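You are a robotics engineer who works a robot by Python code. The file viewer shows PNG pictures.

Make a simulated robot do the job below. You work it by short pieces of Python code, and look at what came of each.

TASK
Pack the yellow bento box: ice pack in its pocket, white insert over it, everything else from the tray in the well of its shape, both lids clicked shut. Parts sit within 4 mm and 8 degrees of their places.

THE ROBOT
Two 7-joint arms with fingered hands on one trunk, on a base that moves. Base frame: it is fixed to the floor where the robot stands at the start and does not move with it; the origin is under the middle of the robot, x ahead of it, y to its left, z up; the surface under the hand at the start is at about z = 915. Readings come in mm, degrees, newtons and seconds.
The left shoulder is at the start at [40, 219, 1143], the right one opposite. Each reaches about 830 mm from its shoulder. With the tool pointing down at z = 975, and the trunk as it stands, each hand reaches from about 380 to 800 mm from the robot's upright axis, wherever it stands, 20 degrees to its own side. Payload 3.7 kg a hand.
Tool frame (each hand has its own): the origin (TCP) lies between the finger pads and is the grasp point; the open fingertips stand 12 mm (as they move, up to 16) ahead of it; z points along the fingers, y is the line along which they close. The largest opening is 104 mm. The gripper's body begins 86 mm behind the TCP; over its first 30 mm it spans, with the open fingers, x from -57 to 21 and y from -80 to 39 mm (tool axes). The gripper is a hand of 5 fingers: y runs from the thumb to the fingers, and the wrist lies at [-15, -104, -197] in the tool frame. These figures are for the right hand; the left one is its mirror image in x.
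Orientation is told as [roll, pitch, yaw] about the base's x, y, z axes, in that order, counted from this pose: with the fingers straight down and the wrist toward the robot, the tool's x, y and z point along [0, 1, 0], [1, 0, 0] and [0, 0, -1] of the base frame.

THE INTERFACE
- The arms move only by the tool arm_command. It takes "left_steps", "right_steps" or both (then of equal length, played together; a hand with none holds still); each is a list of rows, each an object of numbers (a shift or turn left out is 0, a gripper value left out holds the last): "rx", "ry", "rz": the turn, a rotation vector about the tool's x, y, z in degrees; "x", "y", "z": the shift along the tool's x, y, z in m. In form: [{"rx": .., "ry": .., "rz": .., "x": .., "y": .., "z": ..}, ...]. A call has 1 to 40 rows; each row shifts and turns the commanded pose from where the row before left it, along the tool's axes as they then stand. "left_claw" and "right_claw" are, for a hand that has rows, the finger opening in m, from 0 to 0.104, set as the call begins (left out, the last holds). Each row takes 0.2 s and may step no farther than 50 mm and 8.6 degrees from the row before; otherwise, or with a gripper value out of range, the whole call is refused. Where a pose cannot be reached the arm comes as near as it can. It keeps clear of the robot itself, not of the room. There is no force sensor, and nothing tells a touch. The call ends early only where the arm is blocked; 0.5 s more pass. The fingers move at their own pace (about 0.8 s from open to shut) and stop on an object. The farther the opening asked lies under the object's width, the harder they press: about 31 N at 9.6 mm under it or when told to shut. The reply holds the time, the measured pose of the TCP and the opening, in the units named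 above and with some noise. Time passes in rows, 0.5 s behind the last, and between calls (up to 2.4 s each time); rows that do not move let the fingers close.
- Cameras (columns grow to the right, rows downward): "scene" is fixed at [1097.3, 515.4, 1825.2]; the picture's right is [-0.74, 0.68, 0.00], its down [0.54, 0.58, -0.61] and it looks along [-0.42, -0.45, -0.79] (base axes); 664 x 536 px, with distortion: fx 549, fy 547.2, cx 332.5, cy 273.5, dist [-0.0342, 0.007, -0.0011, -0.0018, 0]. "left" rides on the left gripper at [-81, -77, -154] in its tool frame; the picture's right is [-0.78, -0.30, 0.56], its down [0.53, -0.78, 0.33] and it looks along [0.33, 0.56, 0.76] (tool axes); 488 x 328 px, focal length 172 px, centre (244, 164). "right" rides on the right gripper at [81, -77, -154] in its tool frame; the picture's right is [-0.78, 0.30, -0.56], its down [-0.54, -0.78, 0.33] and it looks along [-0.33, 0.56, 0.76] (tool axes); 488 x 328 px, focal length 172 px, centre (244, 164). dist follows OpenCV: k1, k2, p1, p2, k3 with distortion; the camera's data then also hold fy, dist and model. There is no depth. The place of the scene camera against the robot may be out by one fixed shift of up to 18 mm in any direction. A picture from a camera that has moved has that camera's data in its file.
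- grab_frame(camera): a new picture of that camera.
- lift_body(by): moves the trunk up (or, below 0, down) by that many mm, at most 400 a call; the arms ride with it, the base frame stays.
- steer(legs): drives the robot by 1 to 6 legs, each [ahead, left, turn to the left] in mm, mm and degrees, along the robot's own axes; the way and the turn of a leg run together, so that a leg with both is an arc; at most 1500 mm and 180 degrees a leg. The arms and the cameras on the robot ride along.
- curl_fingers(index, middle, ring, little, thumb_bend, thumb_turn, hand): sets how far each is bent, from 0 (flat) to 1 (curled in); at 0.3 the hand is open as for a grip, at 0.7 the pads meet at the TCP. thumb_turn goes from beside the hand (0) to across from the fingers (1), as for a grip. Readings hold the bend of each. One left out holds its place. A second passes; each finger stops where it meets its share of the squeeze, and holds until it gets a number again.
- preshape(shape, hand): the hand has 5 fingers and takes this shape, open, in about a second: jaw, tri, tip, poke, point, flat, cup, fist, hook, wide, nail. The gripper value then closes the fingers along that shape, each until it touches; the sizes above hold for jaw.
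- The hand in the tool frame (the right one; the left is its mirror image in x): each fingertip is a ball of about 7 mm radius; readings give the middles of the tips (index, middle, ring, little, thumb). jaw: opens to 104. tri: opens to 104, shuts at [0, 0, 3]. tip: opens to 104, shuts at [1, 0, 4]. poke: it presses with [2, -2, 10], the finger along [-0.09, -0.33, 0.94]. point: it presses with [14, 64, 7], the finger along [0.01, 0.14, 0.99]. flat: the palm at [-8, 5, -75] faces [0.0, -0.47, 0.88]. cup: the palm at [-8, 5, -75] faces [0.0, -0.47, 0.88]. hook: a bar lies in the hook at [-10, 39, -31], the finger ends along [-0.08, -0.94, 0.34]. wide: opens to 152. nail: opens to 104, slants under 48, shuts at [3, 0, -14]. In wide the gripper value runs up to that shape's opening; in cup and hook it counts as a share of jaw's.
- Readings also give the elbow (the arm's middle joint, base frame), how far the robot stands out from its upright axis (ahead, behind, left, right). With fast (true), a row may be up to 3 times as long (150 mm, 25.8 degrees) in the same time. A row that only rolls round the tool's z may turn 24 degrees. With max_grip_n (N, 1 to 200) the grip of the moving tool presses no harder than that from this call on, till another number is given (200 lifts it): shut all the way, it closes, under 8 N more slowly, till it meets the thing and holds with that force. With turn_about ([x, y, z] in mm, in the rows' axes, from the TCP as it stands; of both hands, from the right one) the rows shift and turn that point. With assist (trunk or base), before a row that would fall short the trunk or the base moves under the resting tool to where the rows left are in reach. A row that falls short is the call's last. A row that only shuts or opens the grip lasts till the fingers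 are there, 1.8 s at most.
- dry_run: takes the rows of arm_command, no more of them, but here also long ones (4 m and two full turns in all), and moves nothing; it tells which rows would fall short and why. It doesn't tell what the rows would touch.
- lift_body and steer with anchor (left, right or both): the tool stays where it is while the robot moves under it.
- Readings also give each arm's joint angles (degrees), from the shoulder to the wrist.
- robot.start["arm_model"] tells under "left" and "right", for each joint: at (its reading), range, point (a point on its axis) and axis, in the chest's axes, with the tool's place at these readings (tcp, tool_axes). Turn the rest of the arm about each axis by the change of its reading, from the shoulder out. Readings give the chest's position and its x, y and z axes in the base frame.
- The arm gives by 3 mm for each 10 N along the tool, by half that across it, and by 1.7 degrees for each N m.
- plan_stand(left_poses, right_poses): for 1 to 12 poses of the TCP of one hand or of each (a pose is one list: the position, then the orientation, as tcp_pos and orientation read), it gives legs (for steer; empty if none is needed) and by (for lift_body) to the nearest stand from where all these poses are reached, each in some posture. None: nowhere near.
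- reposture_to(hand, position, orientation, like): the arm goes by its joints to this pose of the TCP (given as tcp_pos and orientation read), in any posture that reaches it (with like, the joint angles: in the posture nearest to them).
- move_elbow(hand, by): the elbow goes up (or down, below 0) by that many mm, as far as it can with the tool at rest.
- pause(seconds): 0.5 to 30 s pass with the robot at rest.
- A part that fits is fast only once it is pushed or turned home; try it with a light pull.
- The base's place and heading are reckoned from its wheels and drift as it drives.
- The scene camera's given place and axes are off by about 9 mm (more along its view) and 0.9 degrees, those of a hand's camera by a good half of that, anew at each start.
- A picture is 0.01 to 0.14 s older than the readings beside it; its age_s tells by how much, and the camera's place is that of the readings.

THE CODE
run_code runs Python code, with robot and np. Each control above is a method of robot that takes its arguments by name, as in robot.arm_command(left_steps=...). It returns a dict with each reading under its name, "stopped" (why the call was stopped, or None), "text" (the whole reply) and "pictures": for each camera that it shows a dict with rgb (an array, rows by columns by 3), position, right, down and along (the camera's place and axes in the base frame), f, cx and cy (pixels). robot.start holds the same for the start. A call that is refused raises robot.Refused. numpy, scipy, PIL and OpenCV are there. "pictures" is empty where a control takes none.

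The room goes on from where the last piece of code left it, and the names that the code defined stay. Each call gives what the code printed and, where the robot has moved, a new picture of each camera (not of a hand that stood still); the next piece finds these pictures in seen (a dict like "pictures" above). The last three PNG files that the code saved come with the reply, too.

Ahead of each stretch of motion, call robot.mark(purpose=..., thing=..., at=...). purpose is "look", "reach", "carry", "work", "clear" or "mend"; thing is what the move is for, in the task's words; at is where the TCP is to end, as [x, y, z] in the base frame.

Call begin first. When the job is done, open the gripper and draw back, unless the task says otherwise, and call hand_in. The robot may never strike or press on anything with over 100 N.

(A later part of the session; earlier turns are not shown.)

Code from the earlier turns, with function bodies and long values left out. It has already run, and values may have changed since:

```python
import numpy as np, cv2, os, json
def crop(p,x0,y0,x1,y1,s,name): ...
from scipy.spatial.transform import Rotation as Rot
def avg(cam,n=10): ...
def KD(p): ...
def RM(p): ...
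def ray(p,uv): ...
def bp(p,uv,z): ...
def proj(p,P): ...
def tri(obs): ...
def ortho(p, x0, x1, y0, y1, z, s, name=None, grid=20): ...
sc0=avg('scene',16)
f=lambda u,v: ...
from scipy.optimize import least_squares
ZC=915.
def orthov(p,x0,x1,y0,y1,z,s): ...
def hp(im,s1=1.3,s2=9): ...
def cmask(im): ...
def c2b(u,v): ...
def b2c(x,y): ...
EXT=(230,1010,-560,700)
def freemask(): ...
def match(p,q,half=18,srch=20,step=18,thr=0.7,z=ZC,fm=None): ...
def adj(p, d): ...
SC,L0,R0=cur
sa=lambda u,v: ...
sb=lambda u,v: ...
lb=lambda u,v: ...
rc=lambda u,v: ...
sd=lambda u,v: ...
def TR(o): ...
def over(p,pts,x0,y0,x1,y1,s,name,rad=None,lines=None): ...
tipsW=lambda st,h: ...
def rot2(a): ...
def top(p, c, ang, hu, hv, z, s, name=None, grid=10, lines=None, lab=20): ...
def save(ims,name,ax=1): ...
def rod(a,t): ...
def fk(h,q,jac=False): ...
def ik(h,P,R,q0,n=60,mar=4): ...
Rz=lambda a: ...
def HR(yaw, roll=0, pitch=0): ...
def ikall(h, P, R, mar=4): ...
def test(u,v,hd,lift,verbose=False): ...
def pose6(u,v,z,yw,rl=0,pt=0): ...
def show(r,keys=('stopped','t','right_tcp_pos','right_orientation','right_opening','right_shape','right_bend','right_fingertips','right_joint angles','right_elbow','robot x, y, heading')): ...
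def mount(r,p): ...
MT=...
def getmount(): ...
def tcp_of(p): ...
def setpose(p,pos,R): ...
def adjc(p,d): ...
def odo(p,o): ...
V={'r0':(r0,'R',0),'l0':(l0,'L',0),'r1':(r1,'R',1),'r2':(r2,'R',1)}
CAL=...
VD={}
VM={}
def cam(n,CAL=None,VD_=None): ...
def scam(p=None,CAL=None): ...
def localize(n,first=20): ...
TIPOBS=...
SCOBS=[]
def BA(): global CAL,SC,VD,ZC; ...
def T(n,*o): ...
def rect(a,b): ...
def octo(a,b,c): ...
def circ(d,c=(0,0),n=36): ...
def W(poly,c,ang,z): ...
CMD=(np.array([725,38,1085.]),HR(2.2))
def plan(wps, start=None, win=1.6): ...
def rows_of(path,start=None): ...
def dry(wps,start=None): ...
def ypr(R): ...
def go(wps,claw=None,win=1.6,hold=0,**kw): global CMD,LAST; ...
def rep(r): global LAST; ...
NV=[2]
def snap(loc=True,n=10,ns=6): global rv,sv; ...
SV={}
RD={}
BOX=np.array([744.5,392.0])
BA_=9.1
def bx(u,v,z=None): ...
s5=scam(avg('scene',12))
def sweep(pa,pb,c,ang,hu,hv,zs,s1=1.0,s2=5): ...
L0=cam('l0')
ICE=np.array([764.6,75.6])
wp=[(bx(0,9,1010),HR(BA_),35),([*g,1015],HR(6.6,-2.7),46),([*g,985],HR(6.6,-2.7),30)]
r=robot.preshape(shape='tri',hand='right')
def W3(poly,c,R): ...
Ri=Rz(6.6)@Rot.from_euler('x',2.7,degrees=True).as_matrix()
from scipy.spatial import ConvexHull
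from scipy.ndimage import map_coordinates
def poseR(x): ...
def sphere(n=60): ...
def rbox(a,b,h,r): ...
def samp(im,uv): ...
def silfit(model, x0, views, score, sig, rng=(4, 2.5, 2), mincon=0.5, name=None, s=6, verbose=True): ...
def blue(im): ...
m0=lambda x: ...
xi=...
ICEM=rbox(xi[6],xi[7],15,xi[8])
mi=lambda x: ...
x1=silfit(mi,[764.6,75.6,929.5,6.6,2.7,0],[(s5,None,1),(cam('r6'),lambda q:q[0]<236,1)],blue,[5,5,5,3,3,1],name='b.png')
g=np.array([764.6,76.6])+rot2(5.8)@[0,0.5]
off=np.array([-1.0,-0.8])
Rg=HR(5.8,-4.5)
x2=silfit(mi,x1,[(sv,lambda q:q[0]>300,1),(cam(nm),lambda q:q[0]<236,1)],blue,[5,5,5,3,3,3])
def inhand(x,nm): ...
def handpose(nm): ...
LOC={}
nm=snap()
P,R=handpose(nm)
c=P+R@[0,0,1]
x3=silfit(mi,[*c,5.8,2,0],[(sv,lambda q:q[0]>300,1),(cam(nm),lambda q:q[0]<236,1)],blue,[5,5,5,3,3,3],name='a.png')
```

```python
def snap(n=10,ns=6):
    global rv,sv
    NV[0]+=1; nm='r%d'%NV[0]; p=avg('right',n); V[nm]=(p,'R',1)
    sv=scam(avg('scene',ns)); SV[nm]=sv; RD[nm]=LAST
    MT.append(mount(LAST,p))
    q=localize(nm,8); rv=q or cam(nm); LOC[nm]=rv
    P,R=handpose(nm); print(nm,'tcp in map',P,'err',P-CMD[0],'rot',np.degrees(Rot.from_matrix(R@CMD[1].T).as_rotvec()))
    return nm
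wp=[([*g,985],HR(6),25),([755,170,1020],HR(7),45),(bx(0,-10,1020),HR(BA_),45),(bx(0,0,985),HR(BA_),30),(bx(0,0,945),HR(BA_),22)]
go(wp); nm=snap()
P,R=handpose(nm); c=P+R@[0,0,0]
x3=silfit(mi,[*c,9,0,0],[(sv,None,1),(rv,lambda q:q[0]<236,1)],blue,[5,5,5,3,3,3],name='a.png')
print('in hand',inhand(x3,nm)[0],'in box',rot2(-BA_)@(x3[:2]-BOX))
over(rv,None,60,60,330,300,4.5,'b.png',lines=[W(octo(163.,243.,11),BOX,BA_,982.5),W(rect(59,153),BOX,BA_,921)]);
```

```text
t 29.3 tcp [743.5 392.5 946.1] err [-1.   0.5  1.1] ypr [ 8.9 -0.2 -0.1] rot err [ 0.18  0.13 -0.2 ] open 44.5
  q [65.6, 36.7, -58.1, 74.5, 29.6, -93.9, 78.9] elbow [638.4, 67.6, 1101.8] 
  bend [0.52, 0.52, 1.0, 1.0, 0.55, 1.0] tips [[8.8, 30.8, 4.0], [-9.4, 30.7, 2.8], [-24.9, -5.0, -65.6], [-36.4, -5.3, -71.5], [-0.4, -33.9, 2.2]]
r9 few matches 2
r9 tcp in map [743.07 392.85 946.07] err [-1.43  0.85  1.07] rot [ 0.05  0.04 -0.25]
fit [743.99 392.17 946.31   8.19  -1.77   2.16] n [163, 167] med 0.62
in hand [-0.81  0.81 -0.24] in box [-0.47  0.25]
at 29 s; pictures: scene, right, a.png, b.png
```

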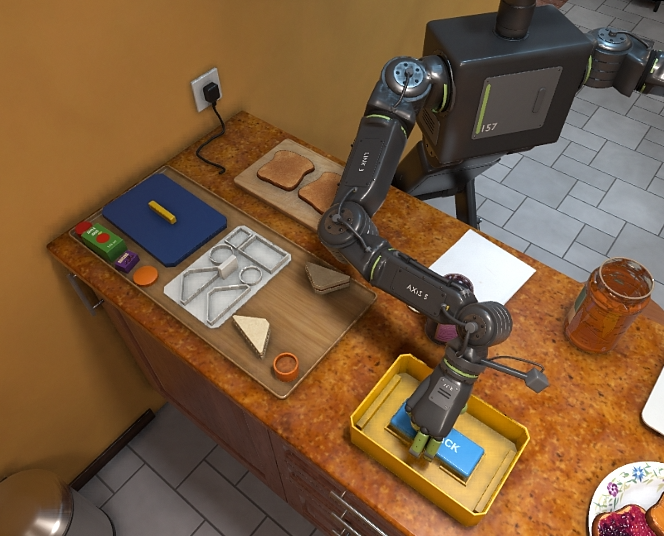

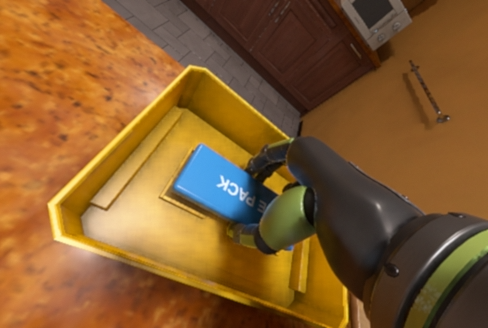

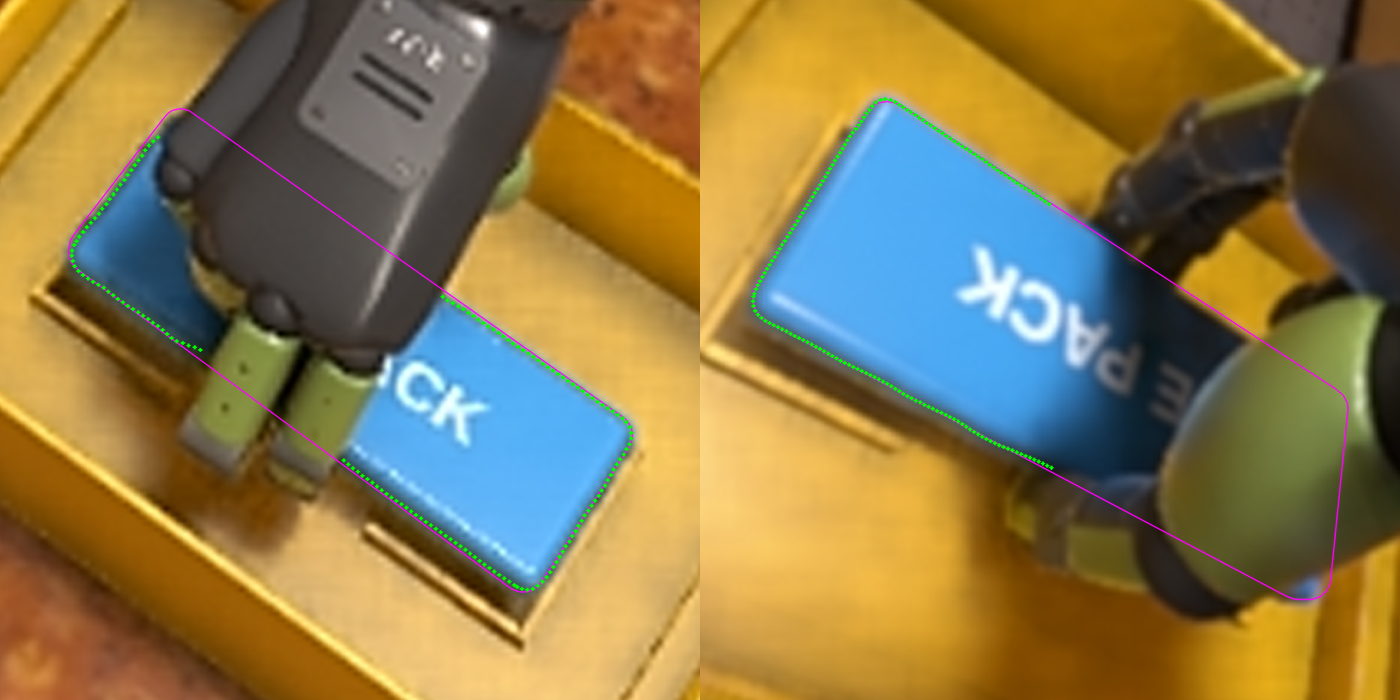

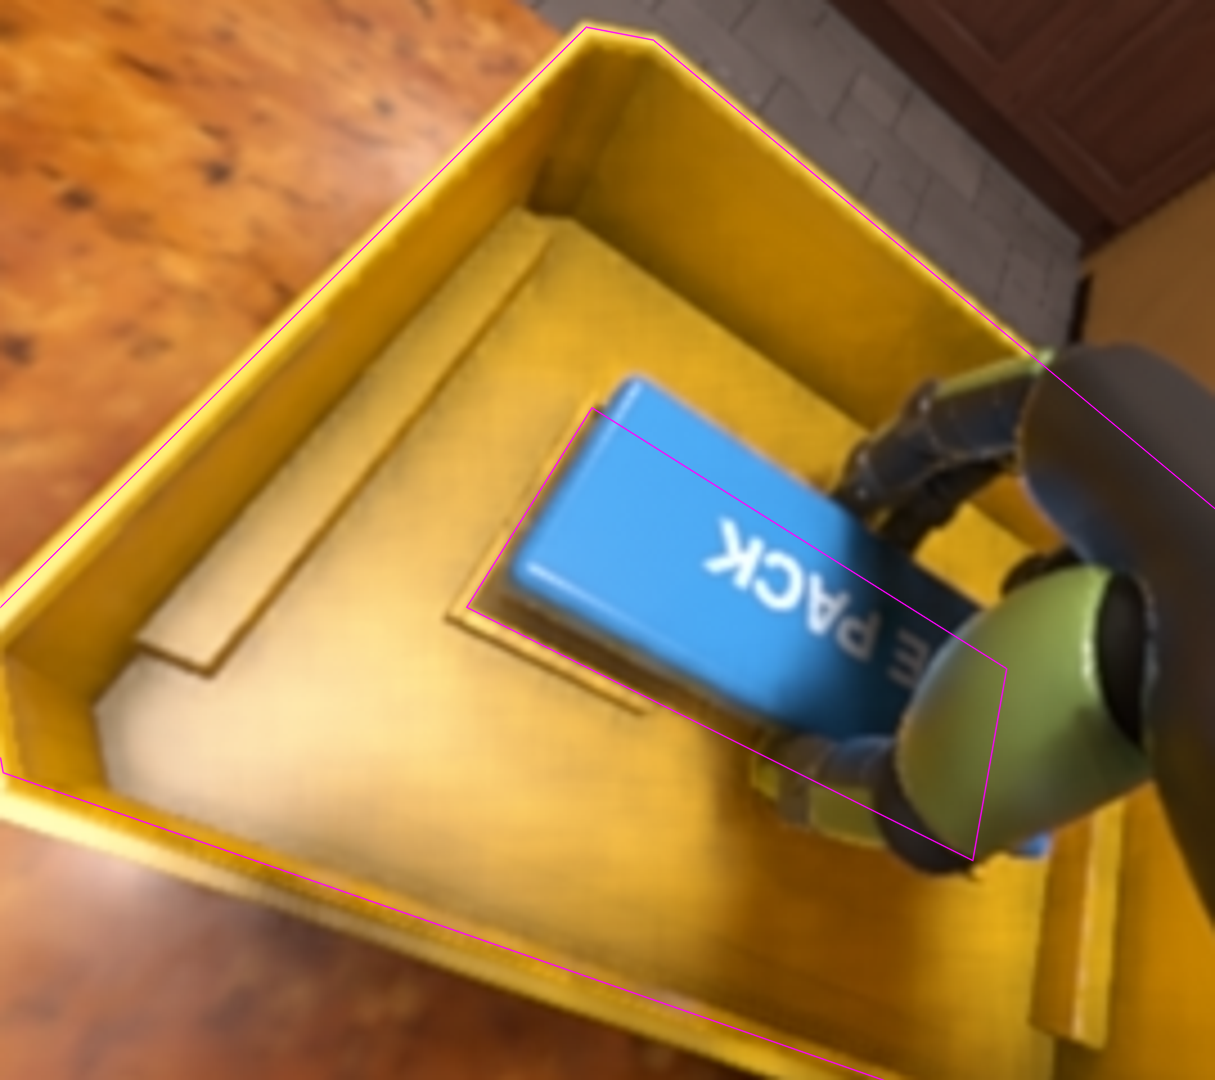

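```python
def cmask(im):
    h=cv2.cvtColor(cv2.GaussianBlur(im,(0,0),1.5),cv2.COLOR_RGB2HSV)
    return (h[...,0]>=3)&(h[...,0]<=17)&(h[...,1]>70)&(h[...,2]>50)
def freemask():
    x0,x1,y0,y1=EXT
    X,Y=np.meshgrid(np.arange(x1,x0,-1.),np.arange(y1,y0,-1.),indexing='ij')
    U,Vv=b2c(X,Y); m=(U>322)&(U<925)&(Vv>-615)
    def ex(poly):
        t=np.zeros(m.shape,np.uint8); cv2.fillPoly(t,[np.array([[y1-y,x1-x] for x,y in poly],np.int32)],1); return t>0
    m&=~ex([(588,122),(895,168),(1005,-500),(690,-535)])
    m&=~ex([(355,-95),(572,-55),(618,-375),(405,-410)])
    m&=~ex([(640,503),(808,530),(850,278),(682,250)])
    return m
FM=freemask()
_m=match
def match(p,q,half=13,srch=20,step=11,thr=0.68,z=ZC,fm=None): return _m(p,q,half,srch,step,thr,z,fm)
for n in ('r5','r9'): LOC[n]=localize(n,8)
save([ortho(p,560,920,440,700,ZC,2,grid=0) for p in (SC,cam('r9'))],'a.png')
if LOC['r9']: over(LOC['r9'],None,40,50,330,300,4.5,'b.png',lines=[W(octo(163.,243.,11),BOX,BA_,982.5),W(rect(59,153),BOX,BA_,921)]);
```

```text
r5 matches 22 16 med px 0.16 d [ 1.68 -5.27 -0.37 -0.6  -0.42 -0.76]
r9 matches 14 11 med px 0.31 d [ 1.49 -5.25  0.89 -0.84 -0.25 -0.69]
at 29 s; pictures: a.png, b.png
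```

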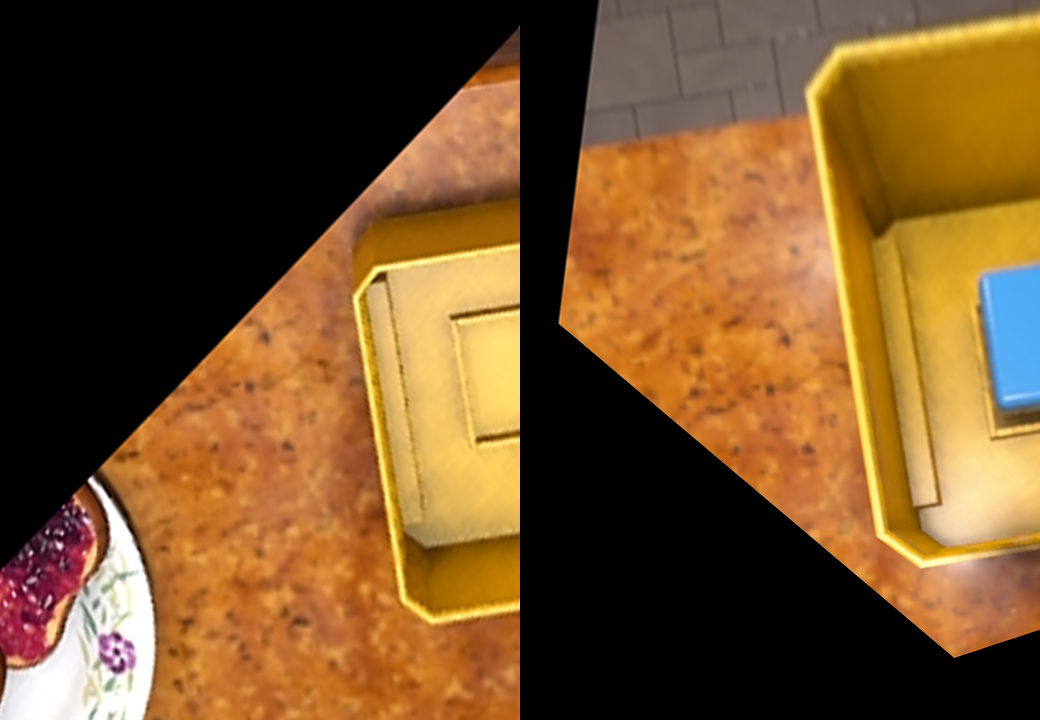

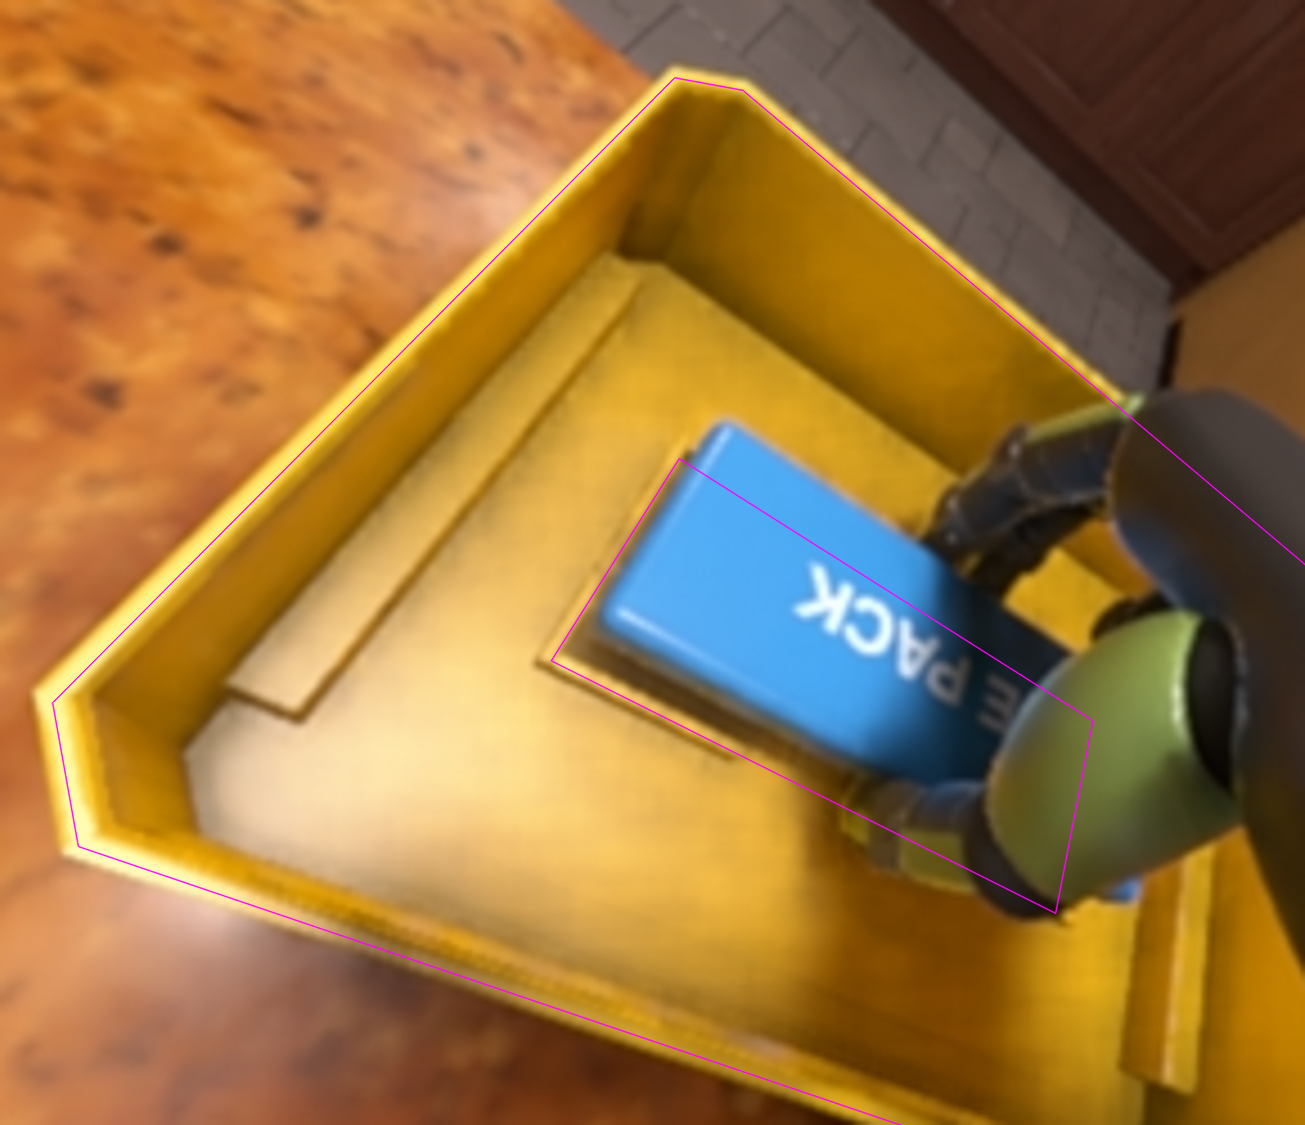

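```python
def ridge(p,poly3,R_=3,step=3.0,keep=None,sgn=1,minc=12,chan=None,wpx=None):
    im=p['rgb'].astype(np.float32); G=cv2.GaussianBlur(im.mean(2) if chan is None else chan(im),(0,0),0.5)*sgn
    o=[]
    for k in range(len(poly3)-1):
        A,B=poly3[k],poly3[k+1]; Ln=np.linalg.norm(B-A); n=max(1,int(Ln/step))
        for t in (np.arange(n)+.5)/n:
            if Ln>12 and min(t,1-t)*Ln<2.5: continue
            X=A+(B-A)*t; dep=np.dot(X-p['position'],p['along'])
            if dep<30: continue
            q,q2=proj(p,[X,X+(B-A)/Ln]); e=(q2-q)/np.linalg.norm(q2-q); nn=np.array([e[1],-e[0]])
            if not(5<q[0]<G.shape[1]-6 and 5<q[1]<G.shape[0]-6): continue
            if keep is not None and not keep(q): continue
            w=wpx or max(2.0,3*p['f']/dep); ts=np.arange(-R_,R_+.01,.25)
            pr=samp(G,q+ts[:,None]*nn); a=samp(G,q+(ts[:,None]+w)*nn); b=samp(G,q+(ts[:,None]-w)*nn)
            sc=pr-(a+b)/2; j=sc.argmax()
            if j in(0,len(ts)-1) or pr[j]-max(a[j],b[j])<minc*0.4 or sc[j]<minc: continue
            ww=np.clip(sc-0.6*sc[j],0,None)*(abs(ts-ts[j])<w); tt=(ww*ts).sum()/ww.sum()
            o.append([k,t,*nn,*(q+tt*nn)])
    return np.array(o).reshape(-1,6)
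def rres(p,poly3,o):
    k=o[:,0].astype(int); X=poly3[k]*(1-o[:,1:2])+poly3[k+1]*o[:,1:2]
    return ((proj(p,X)-o[:,4:6])*o[:,2:4]).sum(1)
def isyellow(p):
    h=cv2.cvtColor(p['rgb'],cv2.COLOR_RGB2HSV); m=((h[...,0]>=18)&(h[...,0]<=32)&(h[...,2]>130)).astype(np.uint8); m=cv2.dilate(m,np.ones((5,5)))
    return lambda q:m[int(q[1]),int(q[0])]>0
rim=lambda b:W(octo(b[4],b[5],b[6]),b[:2],b[2],b[3])
CAL['box']=np.array([744.5,392,9.1,982.5,163,243,11.])
RO={}
def BA(verbose=True):
    global CAL,VD,SC,ZC
    names=[n for n in V if n in VM or n in RO]; keys=list(CAL); sz=[len(CAL[k]) for k in keys]
    SIG=dict(sc=[11,11,13,.6,.6,.6],R=[3,3,3,.35,.35,.35],L=[3,3,3,.35,.35,.35],z=[1.5],box=[1e4]*7)
    def un(x):
        c={};i=0
        for k,s in zip(keys,sz): c[k]=x[i:i+s]; i+=s
        return c,{n:x[i+6*j:i+6*j+6] for j,n in enumerate(names)}
    def res(x):
        c,vd=un(x); S=scam(None,c); r=[]; rm=rim(c['box'])
        for n in names:
            q=cam(n,c,vd)
            if n in VM: a,b=VM[n]; r.append(((proj(q,bp(S,b,c['z'][0]))-a)/0.25).ravel())
            if n in RO and len(RO[n]): r.append(rres(q,rm,RO[n])/1.0)
            r.append(vd[n]/np.array([.8,.8,.8,.12,.12,.12]))
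        r.append(rres(S,rm,RO['sc'])/0.5)
        for n,t,uv in TIPOBS:
            P,R=tcp_of(V[n][0]); r.append((proj(adjc(V[n][0],c[V[n][1]]),P+R@np.array(t))[0]-uv)/1.0)
        for P,uv in SCOBS: r.append((proj(S,P)[0]-uv)/0.8)
        for k in keys: r.append((c[k]-(915 if k=='z' else 0))/np.array(SIG.get(k,[15,15,2])))
        return np.concatenate(r)
    x0=np.concatenate([CAL[k] for k in keys]+[VD.get(n,np.zeros(6)) for n in names])
    s=least_squares(res,x0,loss='soft_l1',x_scale='jac',max_nfev=12)
    CAL,VD=un(s.x); SC=scam(); ZC=CAL['z'][0]
    sd_=np.sqrt(np.diag(np.linalg.inv(s.jac.T@s.jac))); cs,_=un(sd_)
    for k in keys: print(k,CAL[k].round(2),'+-',cs[k].round(2))
    if verbose:
      for n in names: print('  ',n,VD[n].round(2),(np.median(np.abs(rres(cam(n),rim(CAL['box']),RO[n]))).round(2),len(RO[n])) if len(RO.get(n,[])) else '')
RO['sc']=ridge(SC,rim(CAL['box']),keep=isyellow(SC))
for n in V:
    q=LOC.get(n) or cam(n); RO[n]=ridge(q,rim(CAL['box']),keep=isyellow(q))
BA()
```

```text
sc [-4.06 15.11 -9.13  0.14 -0.27  0.51] +- [1.82 1.35 1.78 0.02 0.08 0.1 ]
R [-1.61 -3.49 -2.4   0.13 -0.04  0.21] +- [0.6  0.72 1.21 0.08 0.07 0.11]
L [ 3.79  1.29 -3.38  0.31 -0.23 -0.07] +- [1.63 1.48 1.45 0.15 0.14 0.16]
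o0 [ 1.12 10.01  0.94] +- [1.23 1.38 0.13]
z [914.55] +- [1.12]
box [744.48 392.06   9.13 982.04 164.54 242.42  11.29] +- [1.18 0.85 0.13 1.09 0.35 0.48 0.22]
   r0 [ 0.11 -0.13 -0.15 -0.02 -0.04  0.02] 
   l0 [ 0.11  0.05 -0.14  0.02 -0.02 -0.01] (np.float64(0.1), 114)
   r1 [ 0.5   0.03 -0.59 -0.05  0.02  0.01] (np.float64(0.12), 51)
   r2 [-1.04  0.12  0.34 -0.01 -0.02 -0.03] (np.float64(0.16), 79)
   r3 [ 0.26  0.3  -0.92 -0.01  0.04  0.04] (np.float64(0.12), 20)
   r4 [-1.03 -0.36  0.02  0.05 -0.02  0.02] 
   r5 [-0.31 -1.57 -0.28  0.09 -0.08 -0.03] (np.float64(0.23), 125)
   r6 [ 1.05  0.32  0.    0.02  0.07 -0.08] (np.float64(0.18), 32)
   r7 [-0.21 -0.18 -0.08  0.02 -0.04  0.04] (np.float64(0.05), 16)
   r8 [-0.56 -0.14  0.51  0.03 -0.07 -0.1 ] (np.float64(0.08), 38)
   r9 [-0.03 -0.93  1.23  0.12  0.01 -0.04] (np.float64(0.31), 121)
at 29 s; pictures: none, as the robot has not moved
```

```python
def localize(n,first=8,userim=True):
    q0=cam(n,None,{}); q=q0; S=scam(); zc=CAL['z'][0]; rm=rim(CAL['box'])
    for sr in (first,4):
        a,b,o=match(q,S,srch=sr,z=zc); B=bp(S,b,zc).reshape(-1,3) if len(o) else None
        ro=ridge(q,rm,keep=isyellow(q)) if userim else np.zeros((0,6))
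        def res(d):
            c=adjc(q0,d); r=[d/np.array([1,1,1,.15,.15,.15])*0.5]
            if len(o): r.append(((proj(c,B)-a)/0.3).ravel()*min(1,(60/len(o))**.5))
            if len(ro): r.append(rres(c,rm,ro)/0.8)
            return np.concatenate(r)
        s=least_squares(res,np.zeros(6),loss='soft_l1'); q=adjc(q0,s.x)
    e=np.linalg.norm(proj(q,B)-a,axis=1) if len(o) else np.zeros(0); idx=np.where(e<0.8)[0]
    if len(idx)>5:
        idx=idx[np.linspace(0,len(idx)-1,min(len(idx),60)).astype(int)]; VM[n]=(a[idx],b[idx])
    RO[n]=ro
    print(n,'tex',len(o),np.median(e).round(2) if len(e) else '','rim',len(ro),np.median(np.abs(rres(q,rm,ro))).round(2) if len(ro) else '','d',s.x)
    return q
BOX=CAL['box'][:2].copy(); BA_=CAL['box'][2]
LOC['r9']=rv=localize('r9')
x3=silfit(mi,x3,[(scam(dict(sc0,rgb=sv['rgb'])),None,1),(rv,lambda q:q[0]<236,1)],blue,[5,5,5,3,3,3])
print('in hand',inhand(x3,'r9')[0],'in box',rot2(-BA_)@(x3[:2]-BOX))
```

```text
r9 tex 13 0.38 rim 127 0.2 d [-0.99  0.81 -0.04  0.21  0.35  0.44]
fit [743.83 392.17 946.22   7.99  -1.3    2.28] n [162, 167] med 0.62
in hand [-0.77  0.76 -0.33] in box [-0.62  0.21]
at 29 s; pictures: none, as the robot has not moved
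```

```python
P0=CMD[0]+np.r_[rot2(BA_)@[0.6,-0.2],0]; Rp=HR(9.1+0.8,-0.5)
go([([P0[0],P0[1],935],Rp,12),([P0[0],P0[1],926.5],Rp,7)]); nm=snap()
x4=silfit(mi,[*BOX,927,9,0,0],[(sv,None,1),(rv,lambda q:q[0]<236,1)],blue,[5,5,5,3,3,3],name='a.png')
print('in hand',inhand(x4,nm)[0],'in box',rot2(-BA_)@(x4[:2]-BOX))
```

```text
t 30.2 tcp [745.7 391.7 932.2] err [ 0.58 -0.2   5.7 ] ypr [ 9.8 -0.8  0.4] rot err [ 0.36 -0.34 -0.1 ] open 44.3
  q [64.8, 37.6, -59.7, 74.3, 30.1, -90.7, 79.8] elbow [635.3, 62.7, 1097.4] 
  bend [0.52, 0.52, 1.0, 1.0, 0.55, 1.0] tips [[8.8, 30.8, 4.0], [-8.0, 30.7, 3.0], [-24.9, -5.0, -65.6], [-36.4, -5.3, -71.5], [-0.4, -33.9, 2.2]]
r10 tex 9 0.61 rim 122 0.21 d [-1.95  0.49 -0.9   0.28  0.63  0.57]
r10 tcp in map [744.63 392.22 932.74] err [-0.5   0.32  6.24] rot [ 0.39 -1.   -0.52]
fit [745.6  391.9  932.43   9.67  -4.73  -0.16] n [158, 168] med 0.67
in hand [-0.48  0.9   0.32] in box [ 1.08 -0.33]
at 30 s; pictures: scene, right, a.png
```

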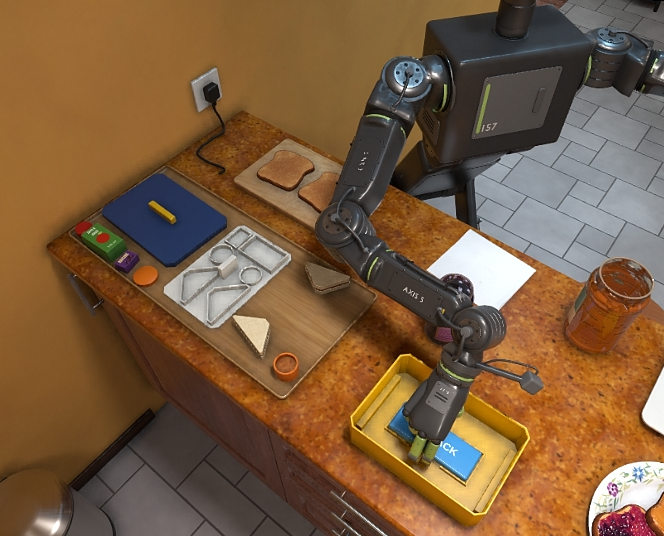

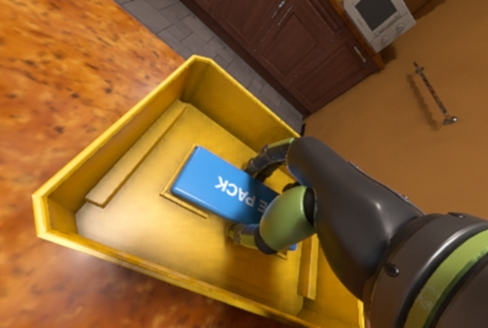

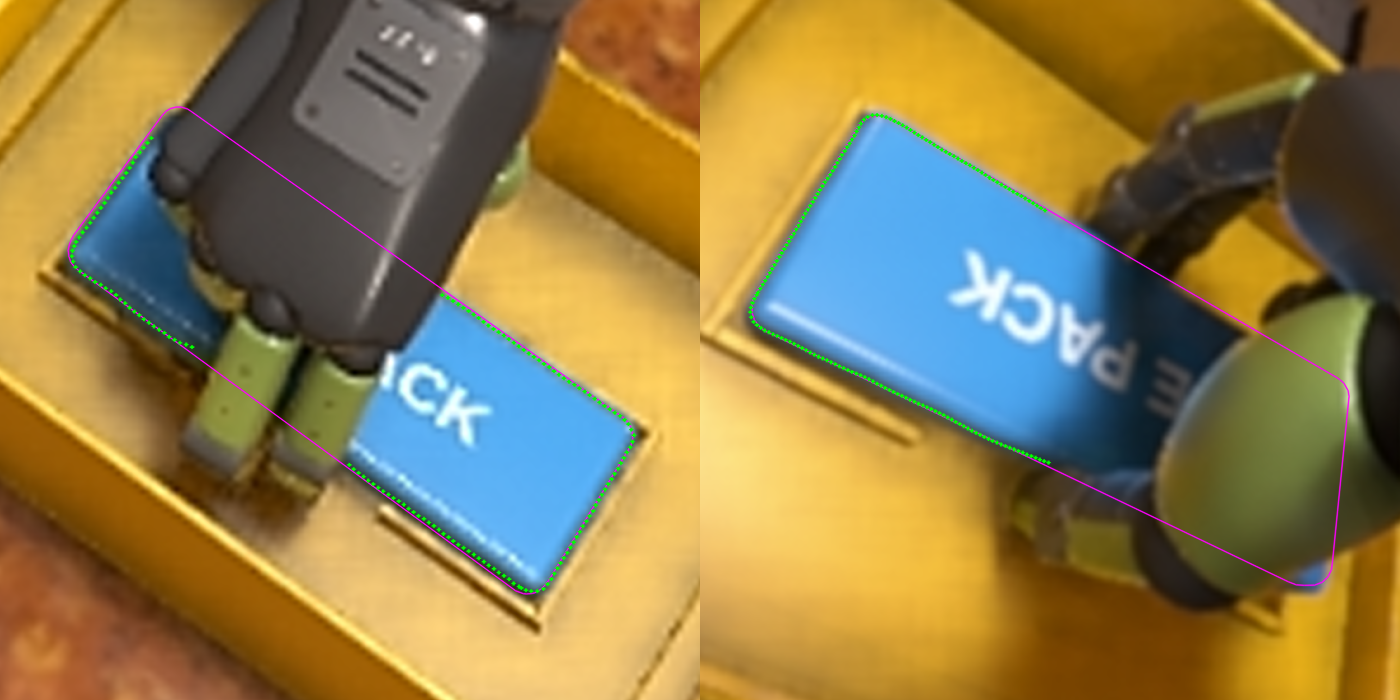

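```python
crop(sv,370,380,500,500,9,'a.png')
crop(rv,140,120,330,280,6,'b.png')
q5=cam('r5')
print('pocket corner sweep',sweep(SC,q5,bx(-15,65),BA_,22,18,np.arange(912,935,.25)))
print('ledge',sweep(SC,q5,bx(-60,110),BA_,10,6,np.arange(920,945,.25)))
print('text',[sweep(sv,rv,bx(0,v),BA_,10,7,np.arange(925,950,.25)) for v in (22,30,38)])
save([top(p,bx(0,50),BA_,60,75,921,4.5) for p in (SC,q5)],'c.png')
```

```text
pocket corner sweep (np.float64(917.5), np.float64(0.82))
ledge (np.float64(920.0), np.float64(0.47))
text [(np.float64(935.5), np.float64(0.82)), (np.float64(935.25), np.float64(0.9)), (np.float64(935.0), np.float64(0.9))]
at 30 s; pictures: a.png, b.png, c.png
```

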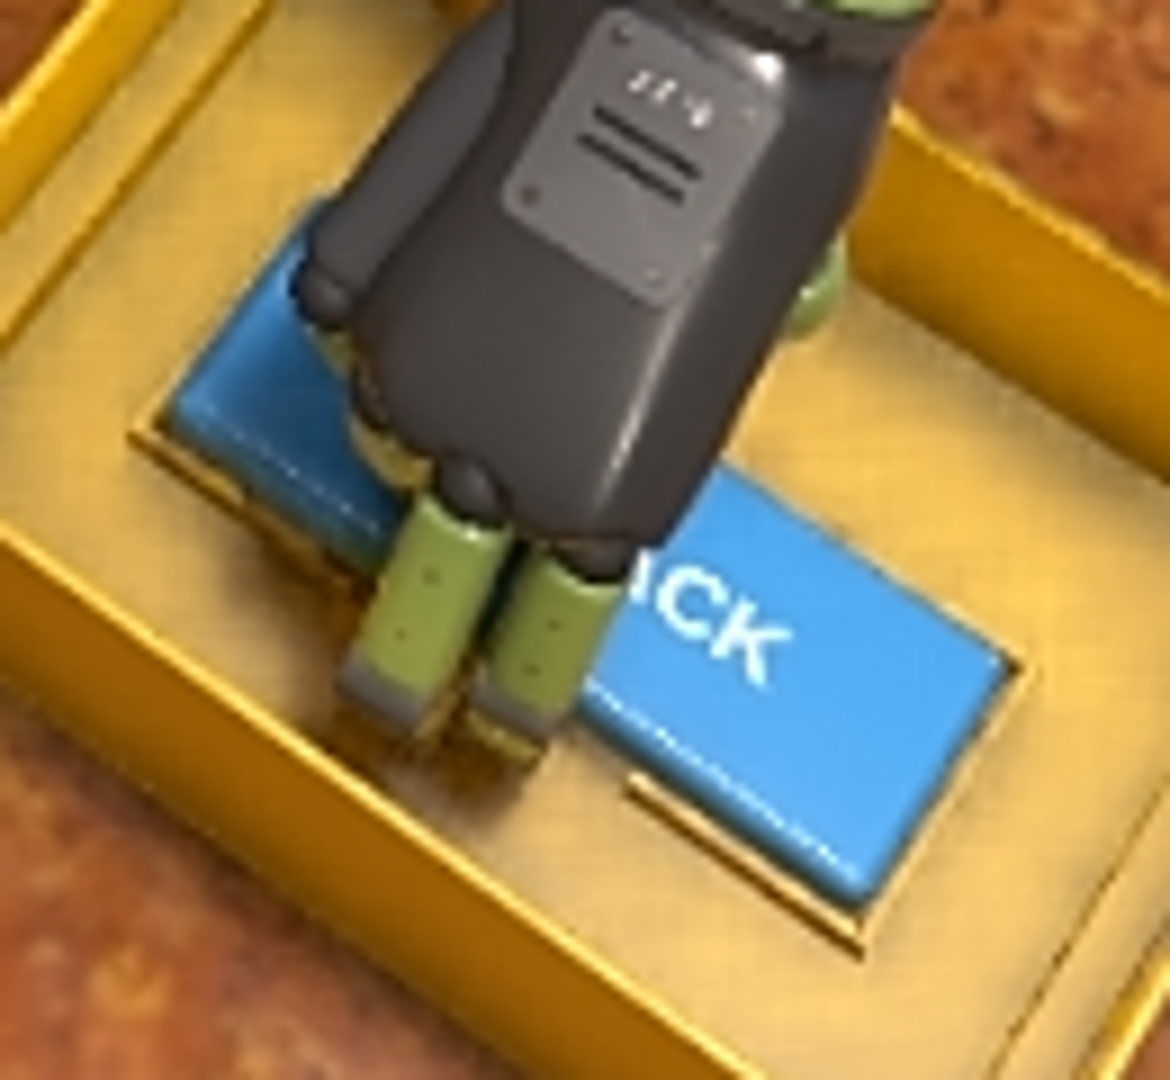

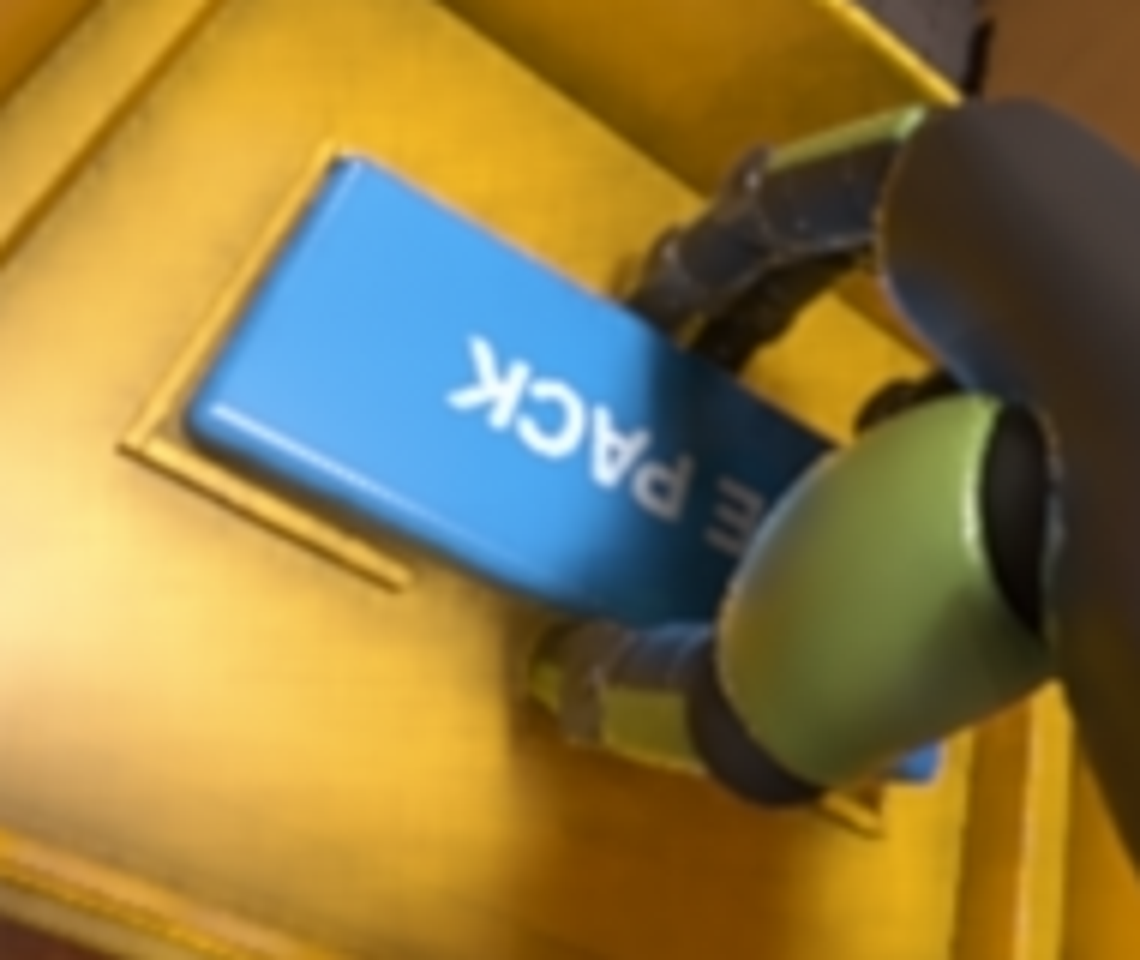

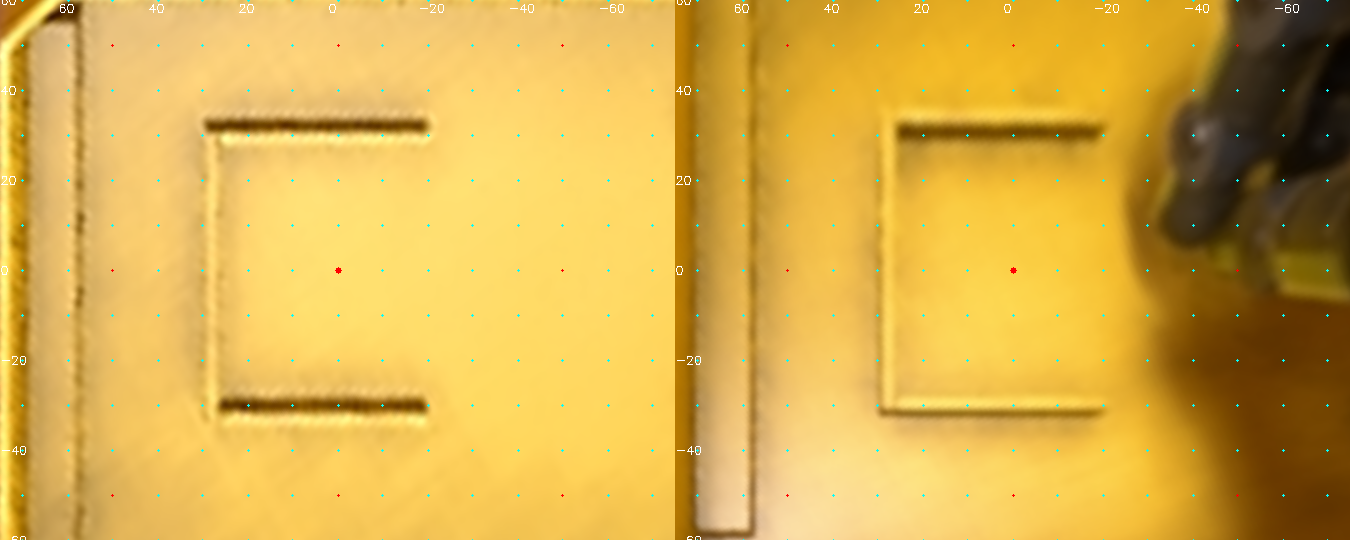

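```python
L0=cam('l0'); R0=cam('r0')
hd=T('handle',(SC,sa(708,447)),(L0,lb(1168,62)),(R0,rc(944,672)))
print('well rim z',sweep(SC,L0,hd[:2]+rot2(8)@[-20,42],8,24,24,np.arange(920,940,.25)))
save([top(p,hd[:2],8.1,130,90,932,4) for p in (SC,cam('r2'))],'a.png')
save([top(p,hd[:2],8.1,40,40,957.5,6) for p in (SC,L0,R0)],'b.png')
save([top(p,hd[:2],8.1,130,90,921.5,4) for p in (SC,L0)],'c.png')
```

```text
handle [ 778.08 -132.26  957.02] 0.7
well rim z (np.float64(924.0), np.float64(0.39))
at 30 s; pictures: a.png, b.png, c.png
```

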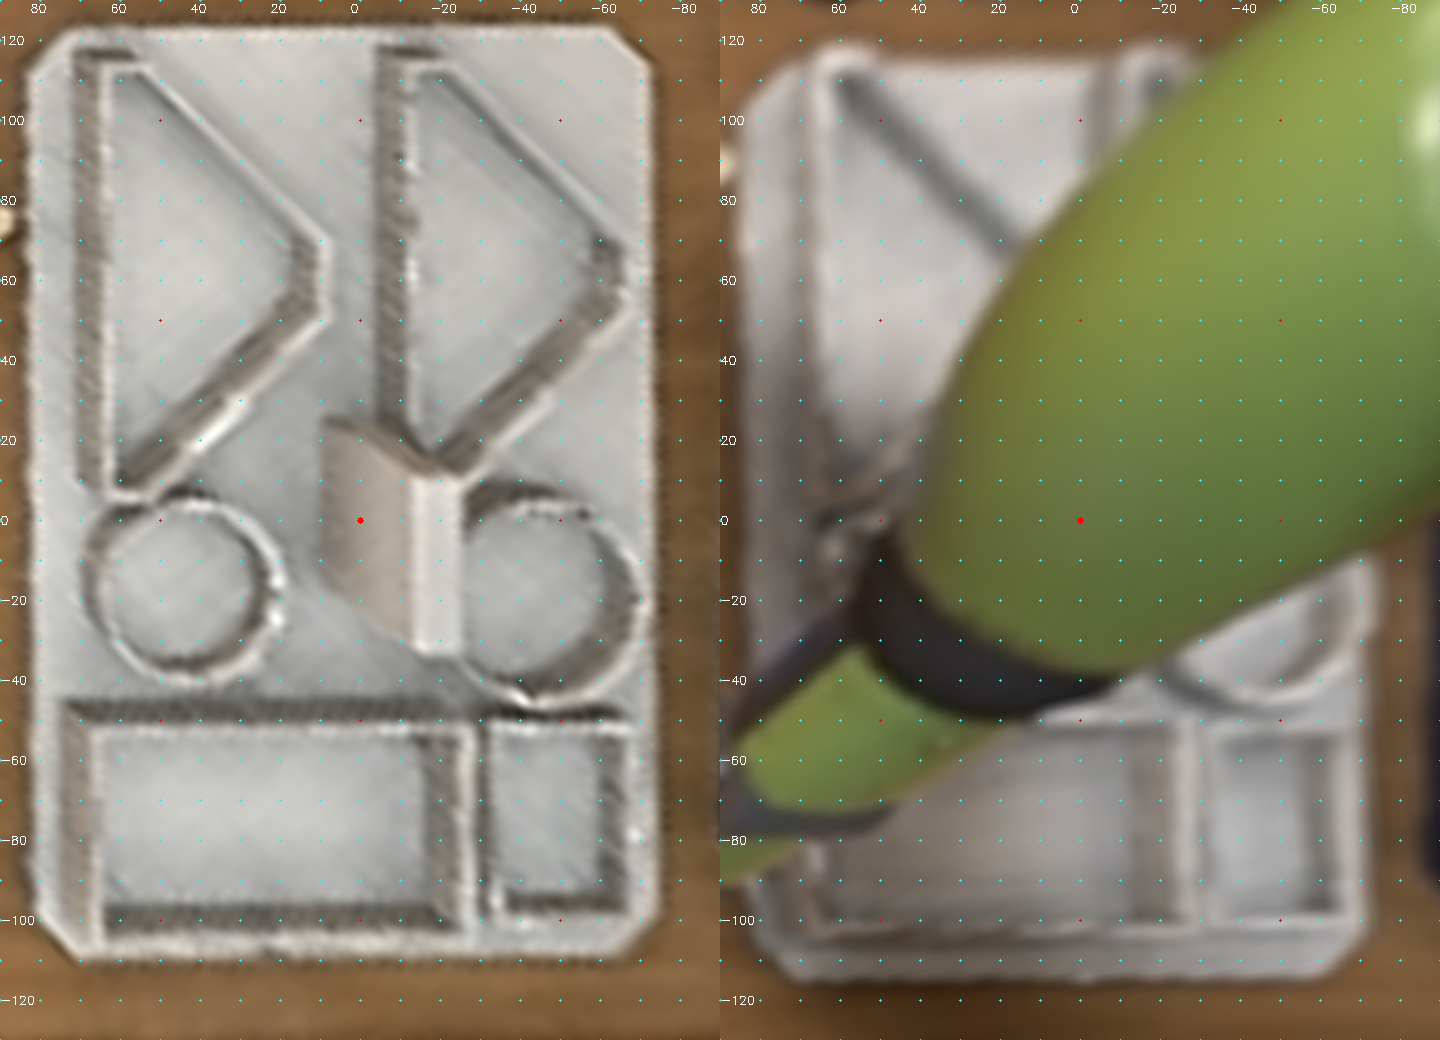

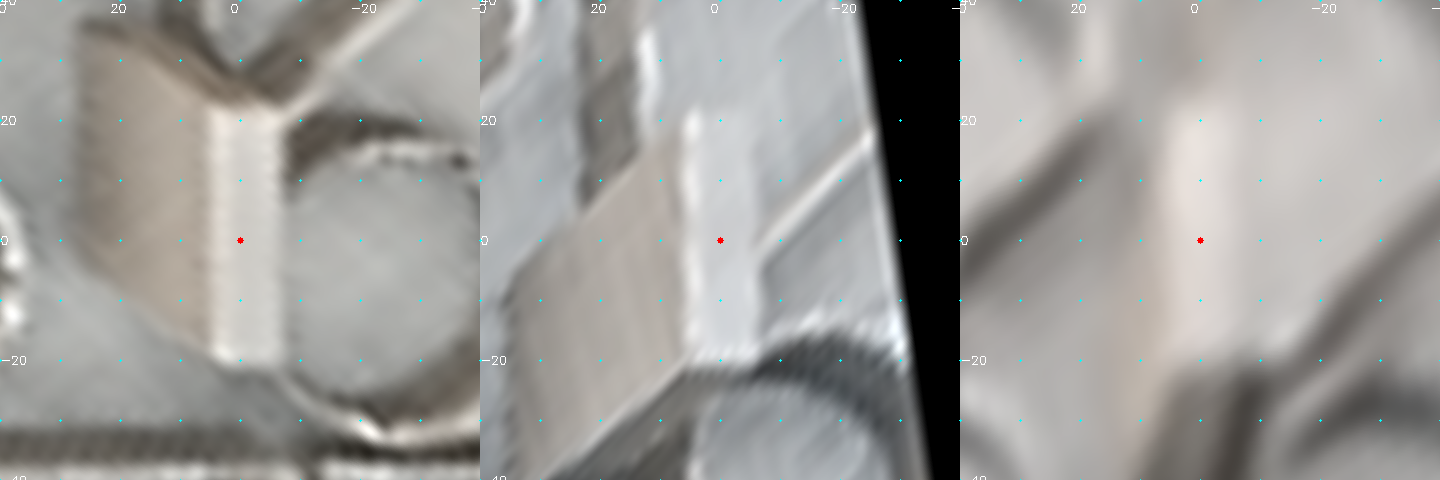

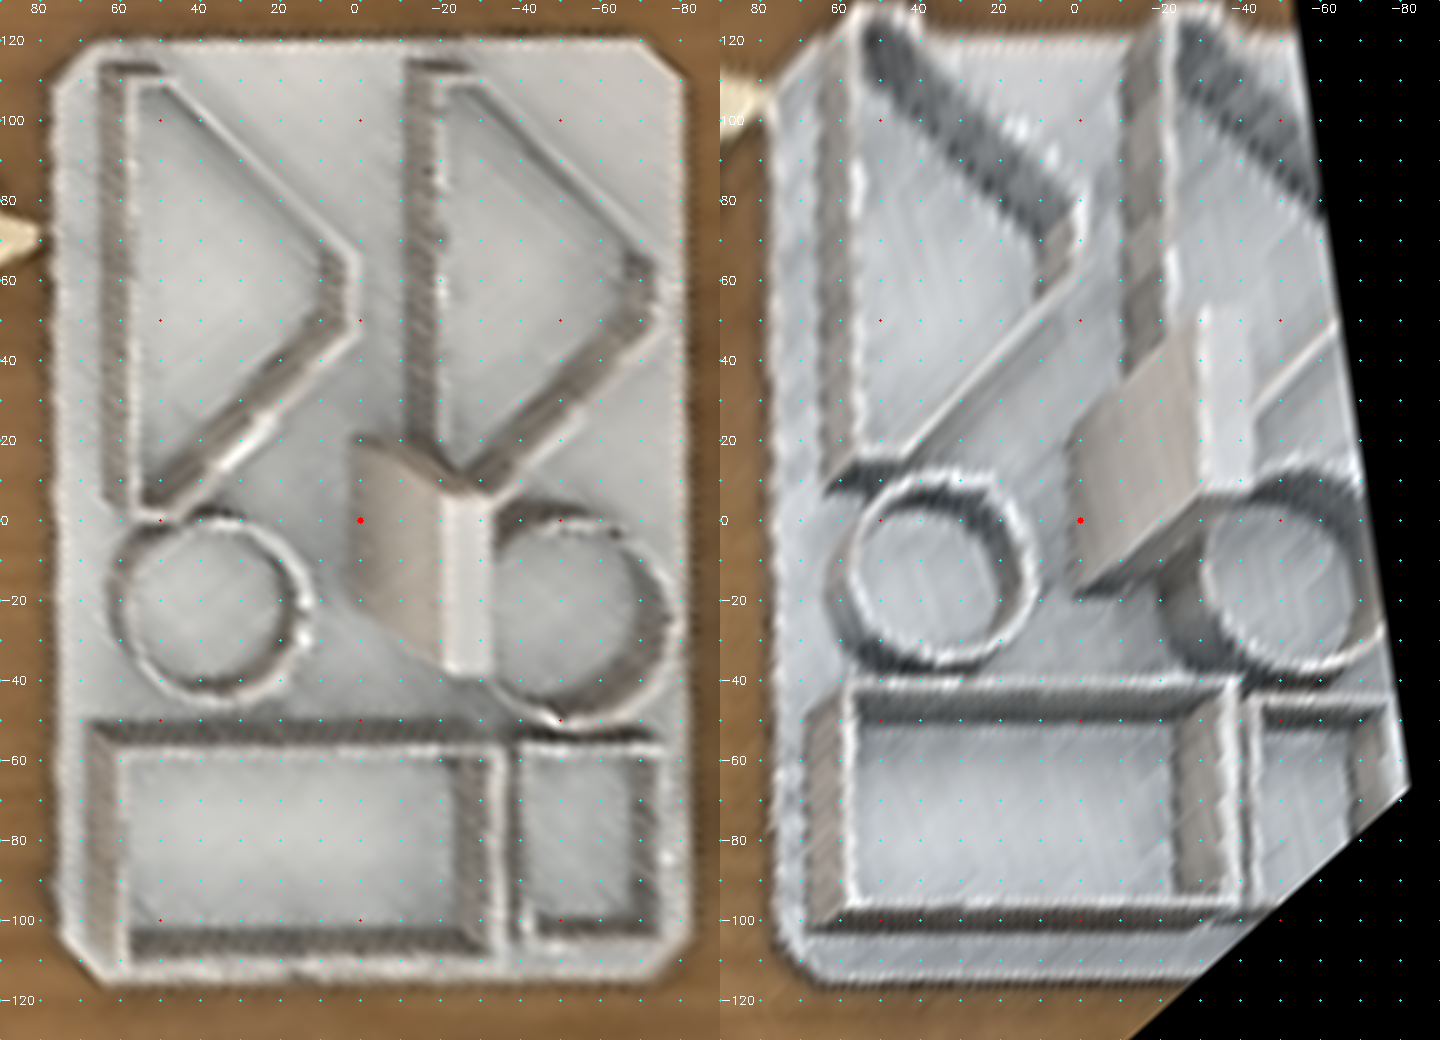

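```python
INS=hd[:2]+rot2(8.1)@[2.2,-2.4]; IA=8.4
P0=CMD[0].copy()
robot.mark(purpose='clear',thing='ice pack',at=[P0[0],P0[1],1005])
go([([P0[0],P0[1],932.5],CMD[1],8)],claw=66,hold=1,win=1)
wp=[([P0[0],P0[1],1005],HR(10),35),([770,150,1025],HR(50),46),([*INS,1010],HR(IA+90),46),([*INS,975],HR(IA+90),25)]
dry(wp+[([*INS,948],HR(IA+90),25)])
```

```text
t 31.4 tcp [745.7 392.1 932.5] err [0.58 0.2  0.  ] ypr [ 9.9 -0.7  0.1] rot err [ 0.21 -0.06  0.  ] open 65.5
  q [64.9, 37.6, -59.5, 74.4, 30.4, -90.9, 79.5] elbow [635.3, 62.7, 1097.4] 
  bend [0.44, 0.45, 0.98, 0.97, 0.45, 0.99] tips [[9.9, 40.1, 4.1], [-7.8, 39.8, 3.8], [-25.0, -6.6, -59.0], [-36.1, -7.0, -65.0], [0.2, -42.8, 3.3]]
18 rows; every row is in reach
right fingertips at the last pose, as now bent (base frame): [[766.0, -96.0, 943.0], [783.0, -93.0, 943.0], [807.0, -138.0, 1006.0], [818.0, -137.0, 1011.0], [787.0, -176.0, 944.0]]
at 31 s; pictures: scene, right
```

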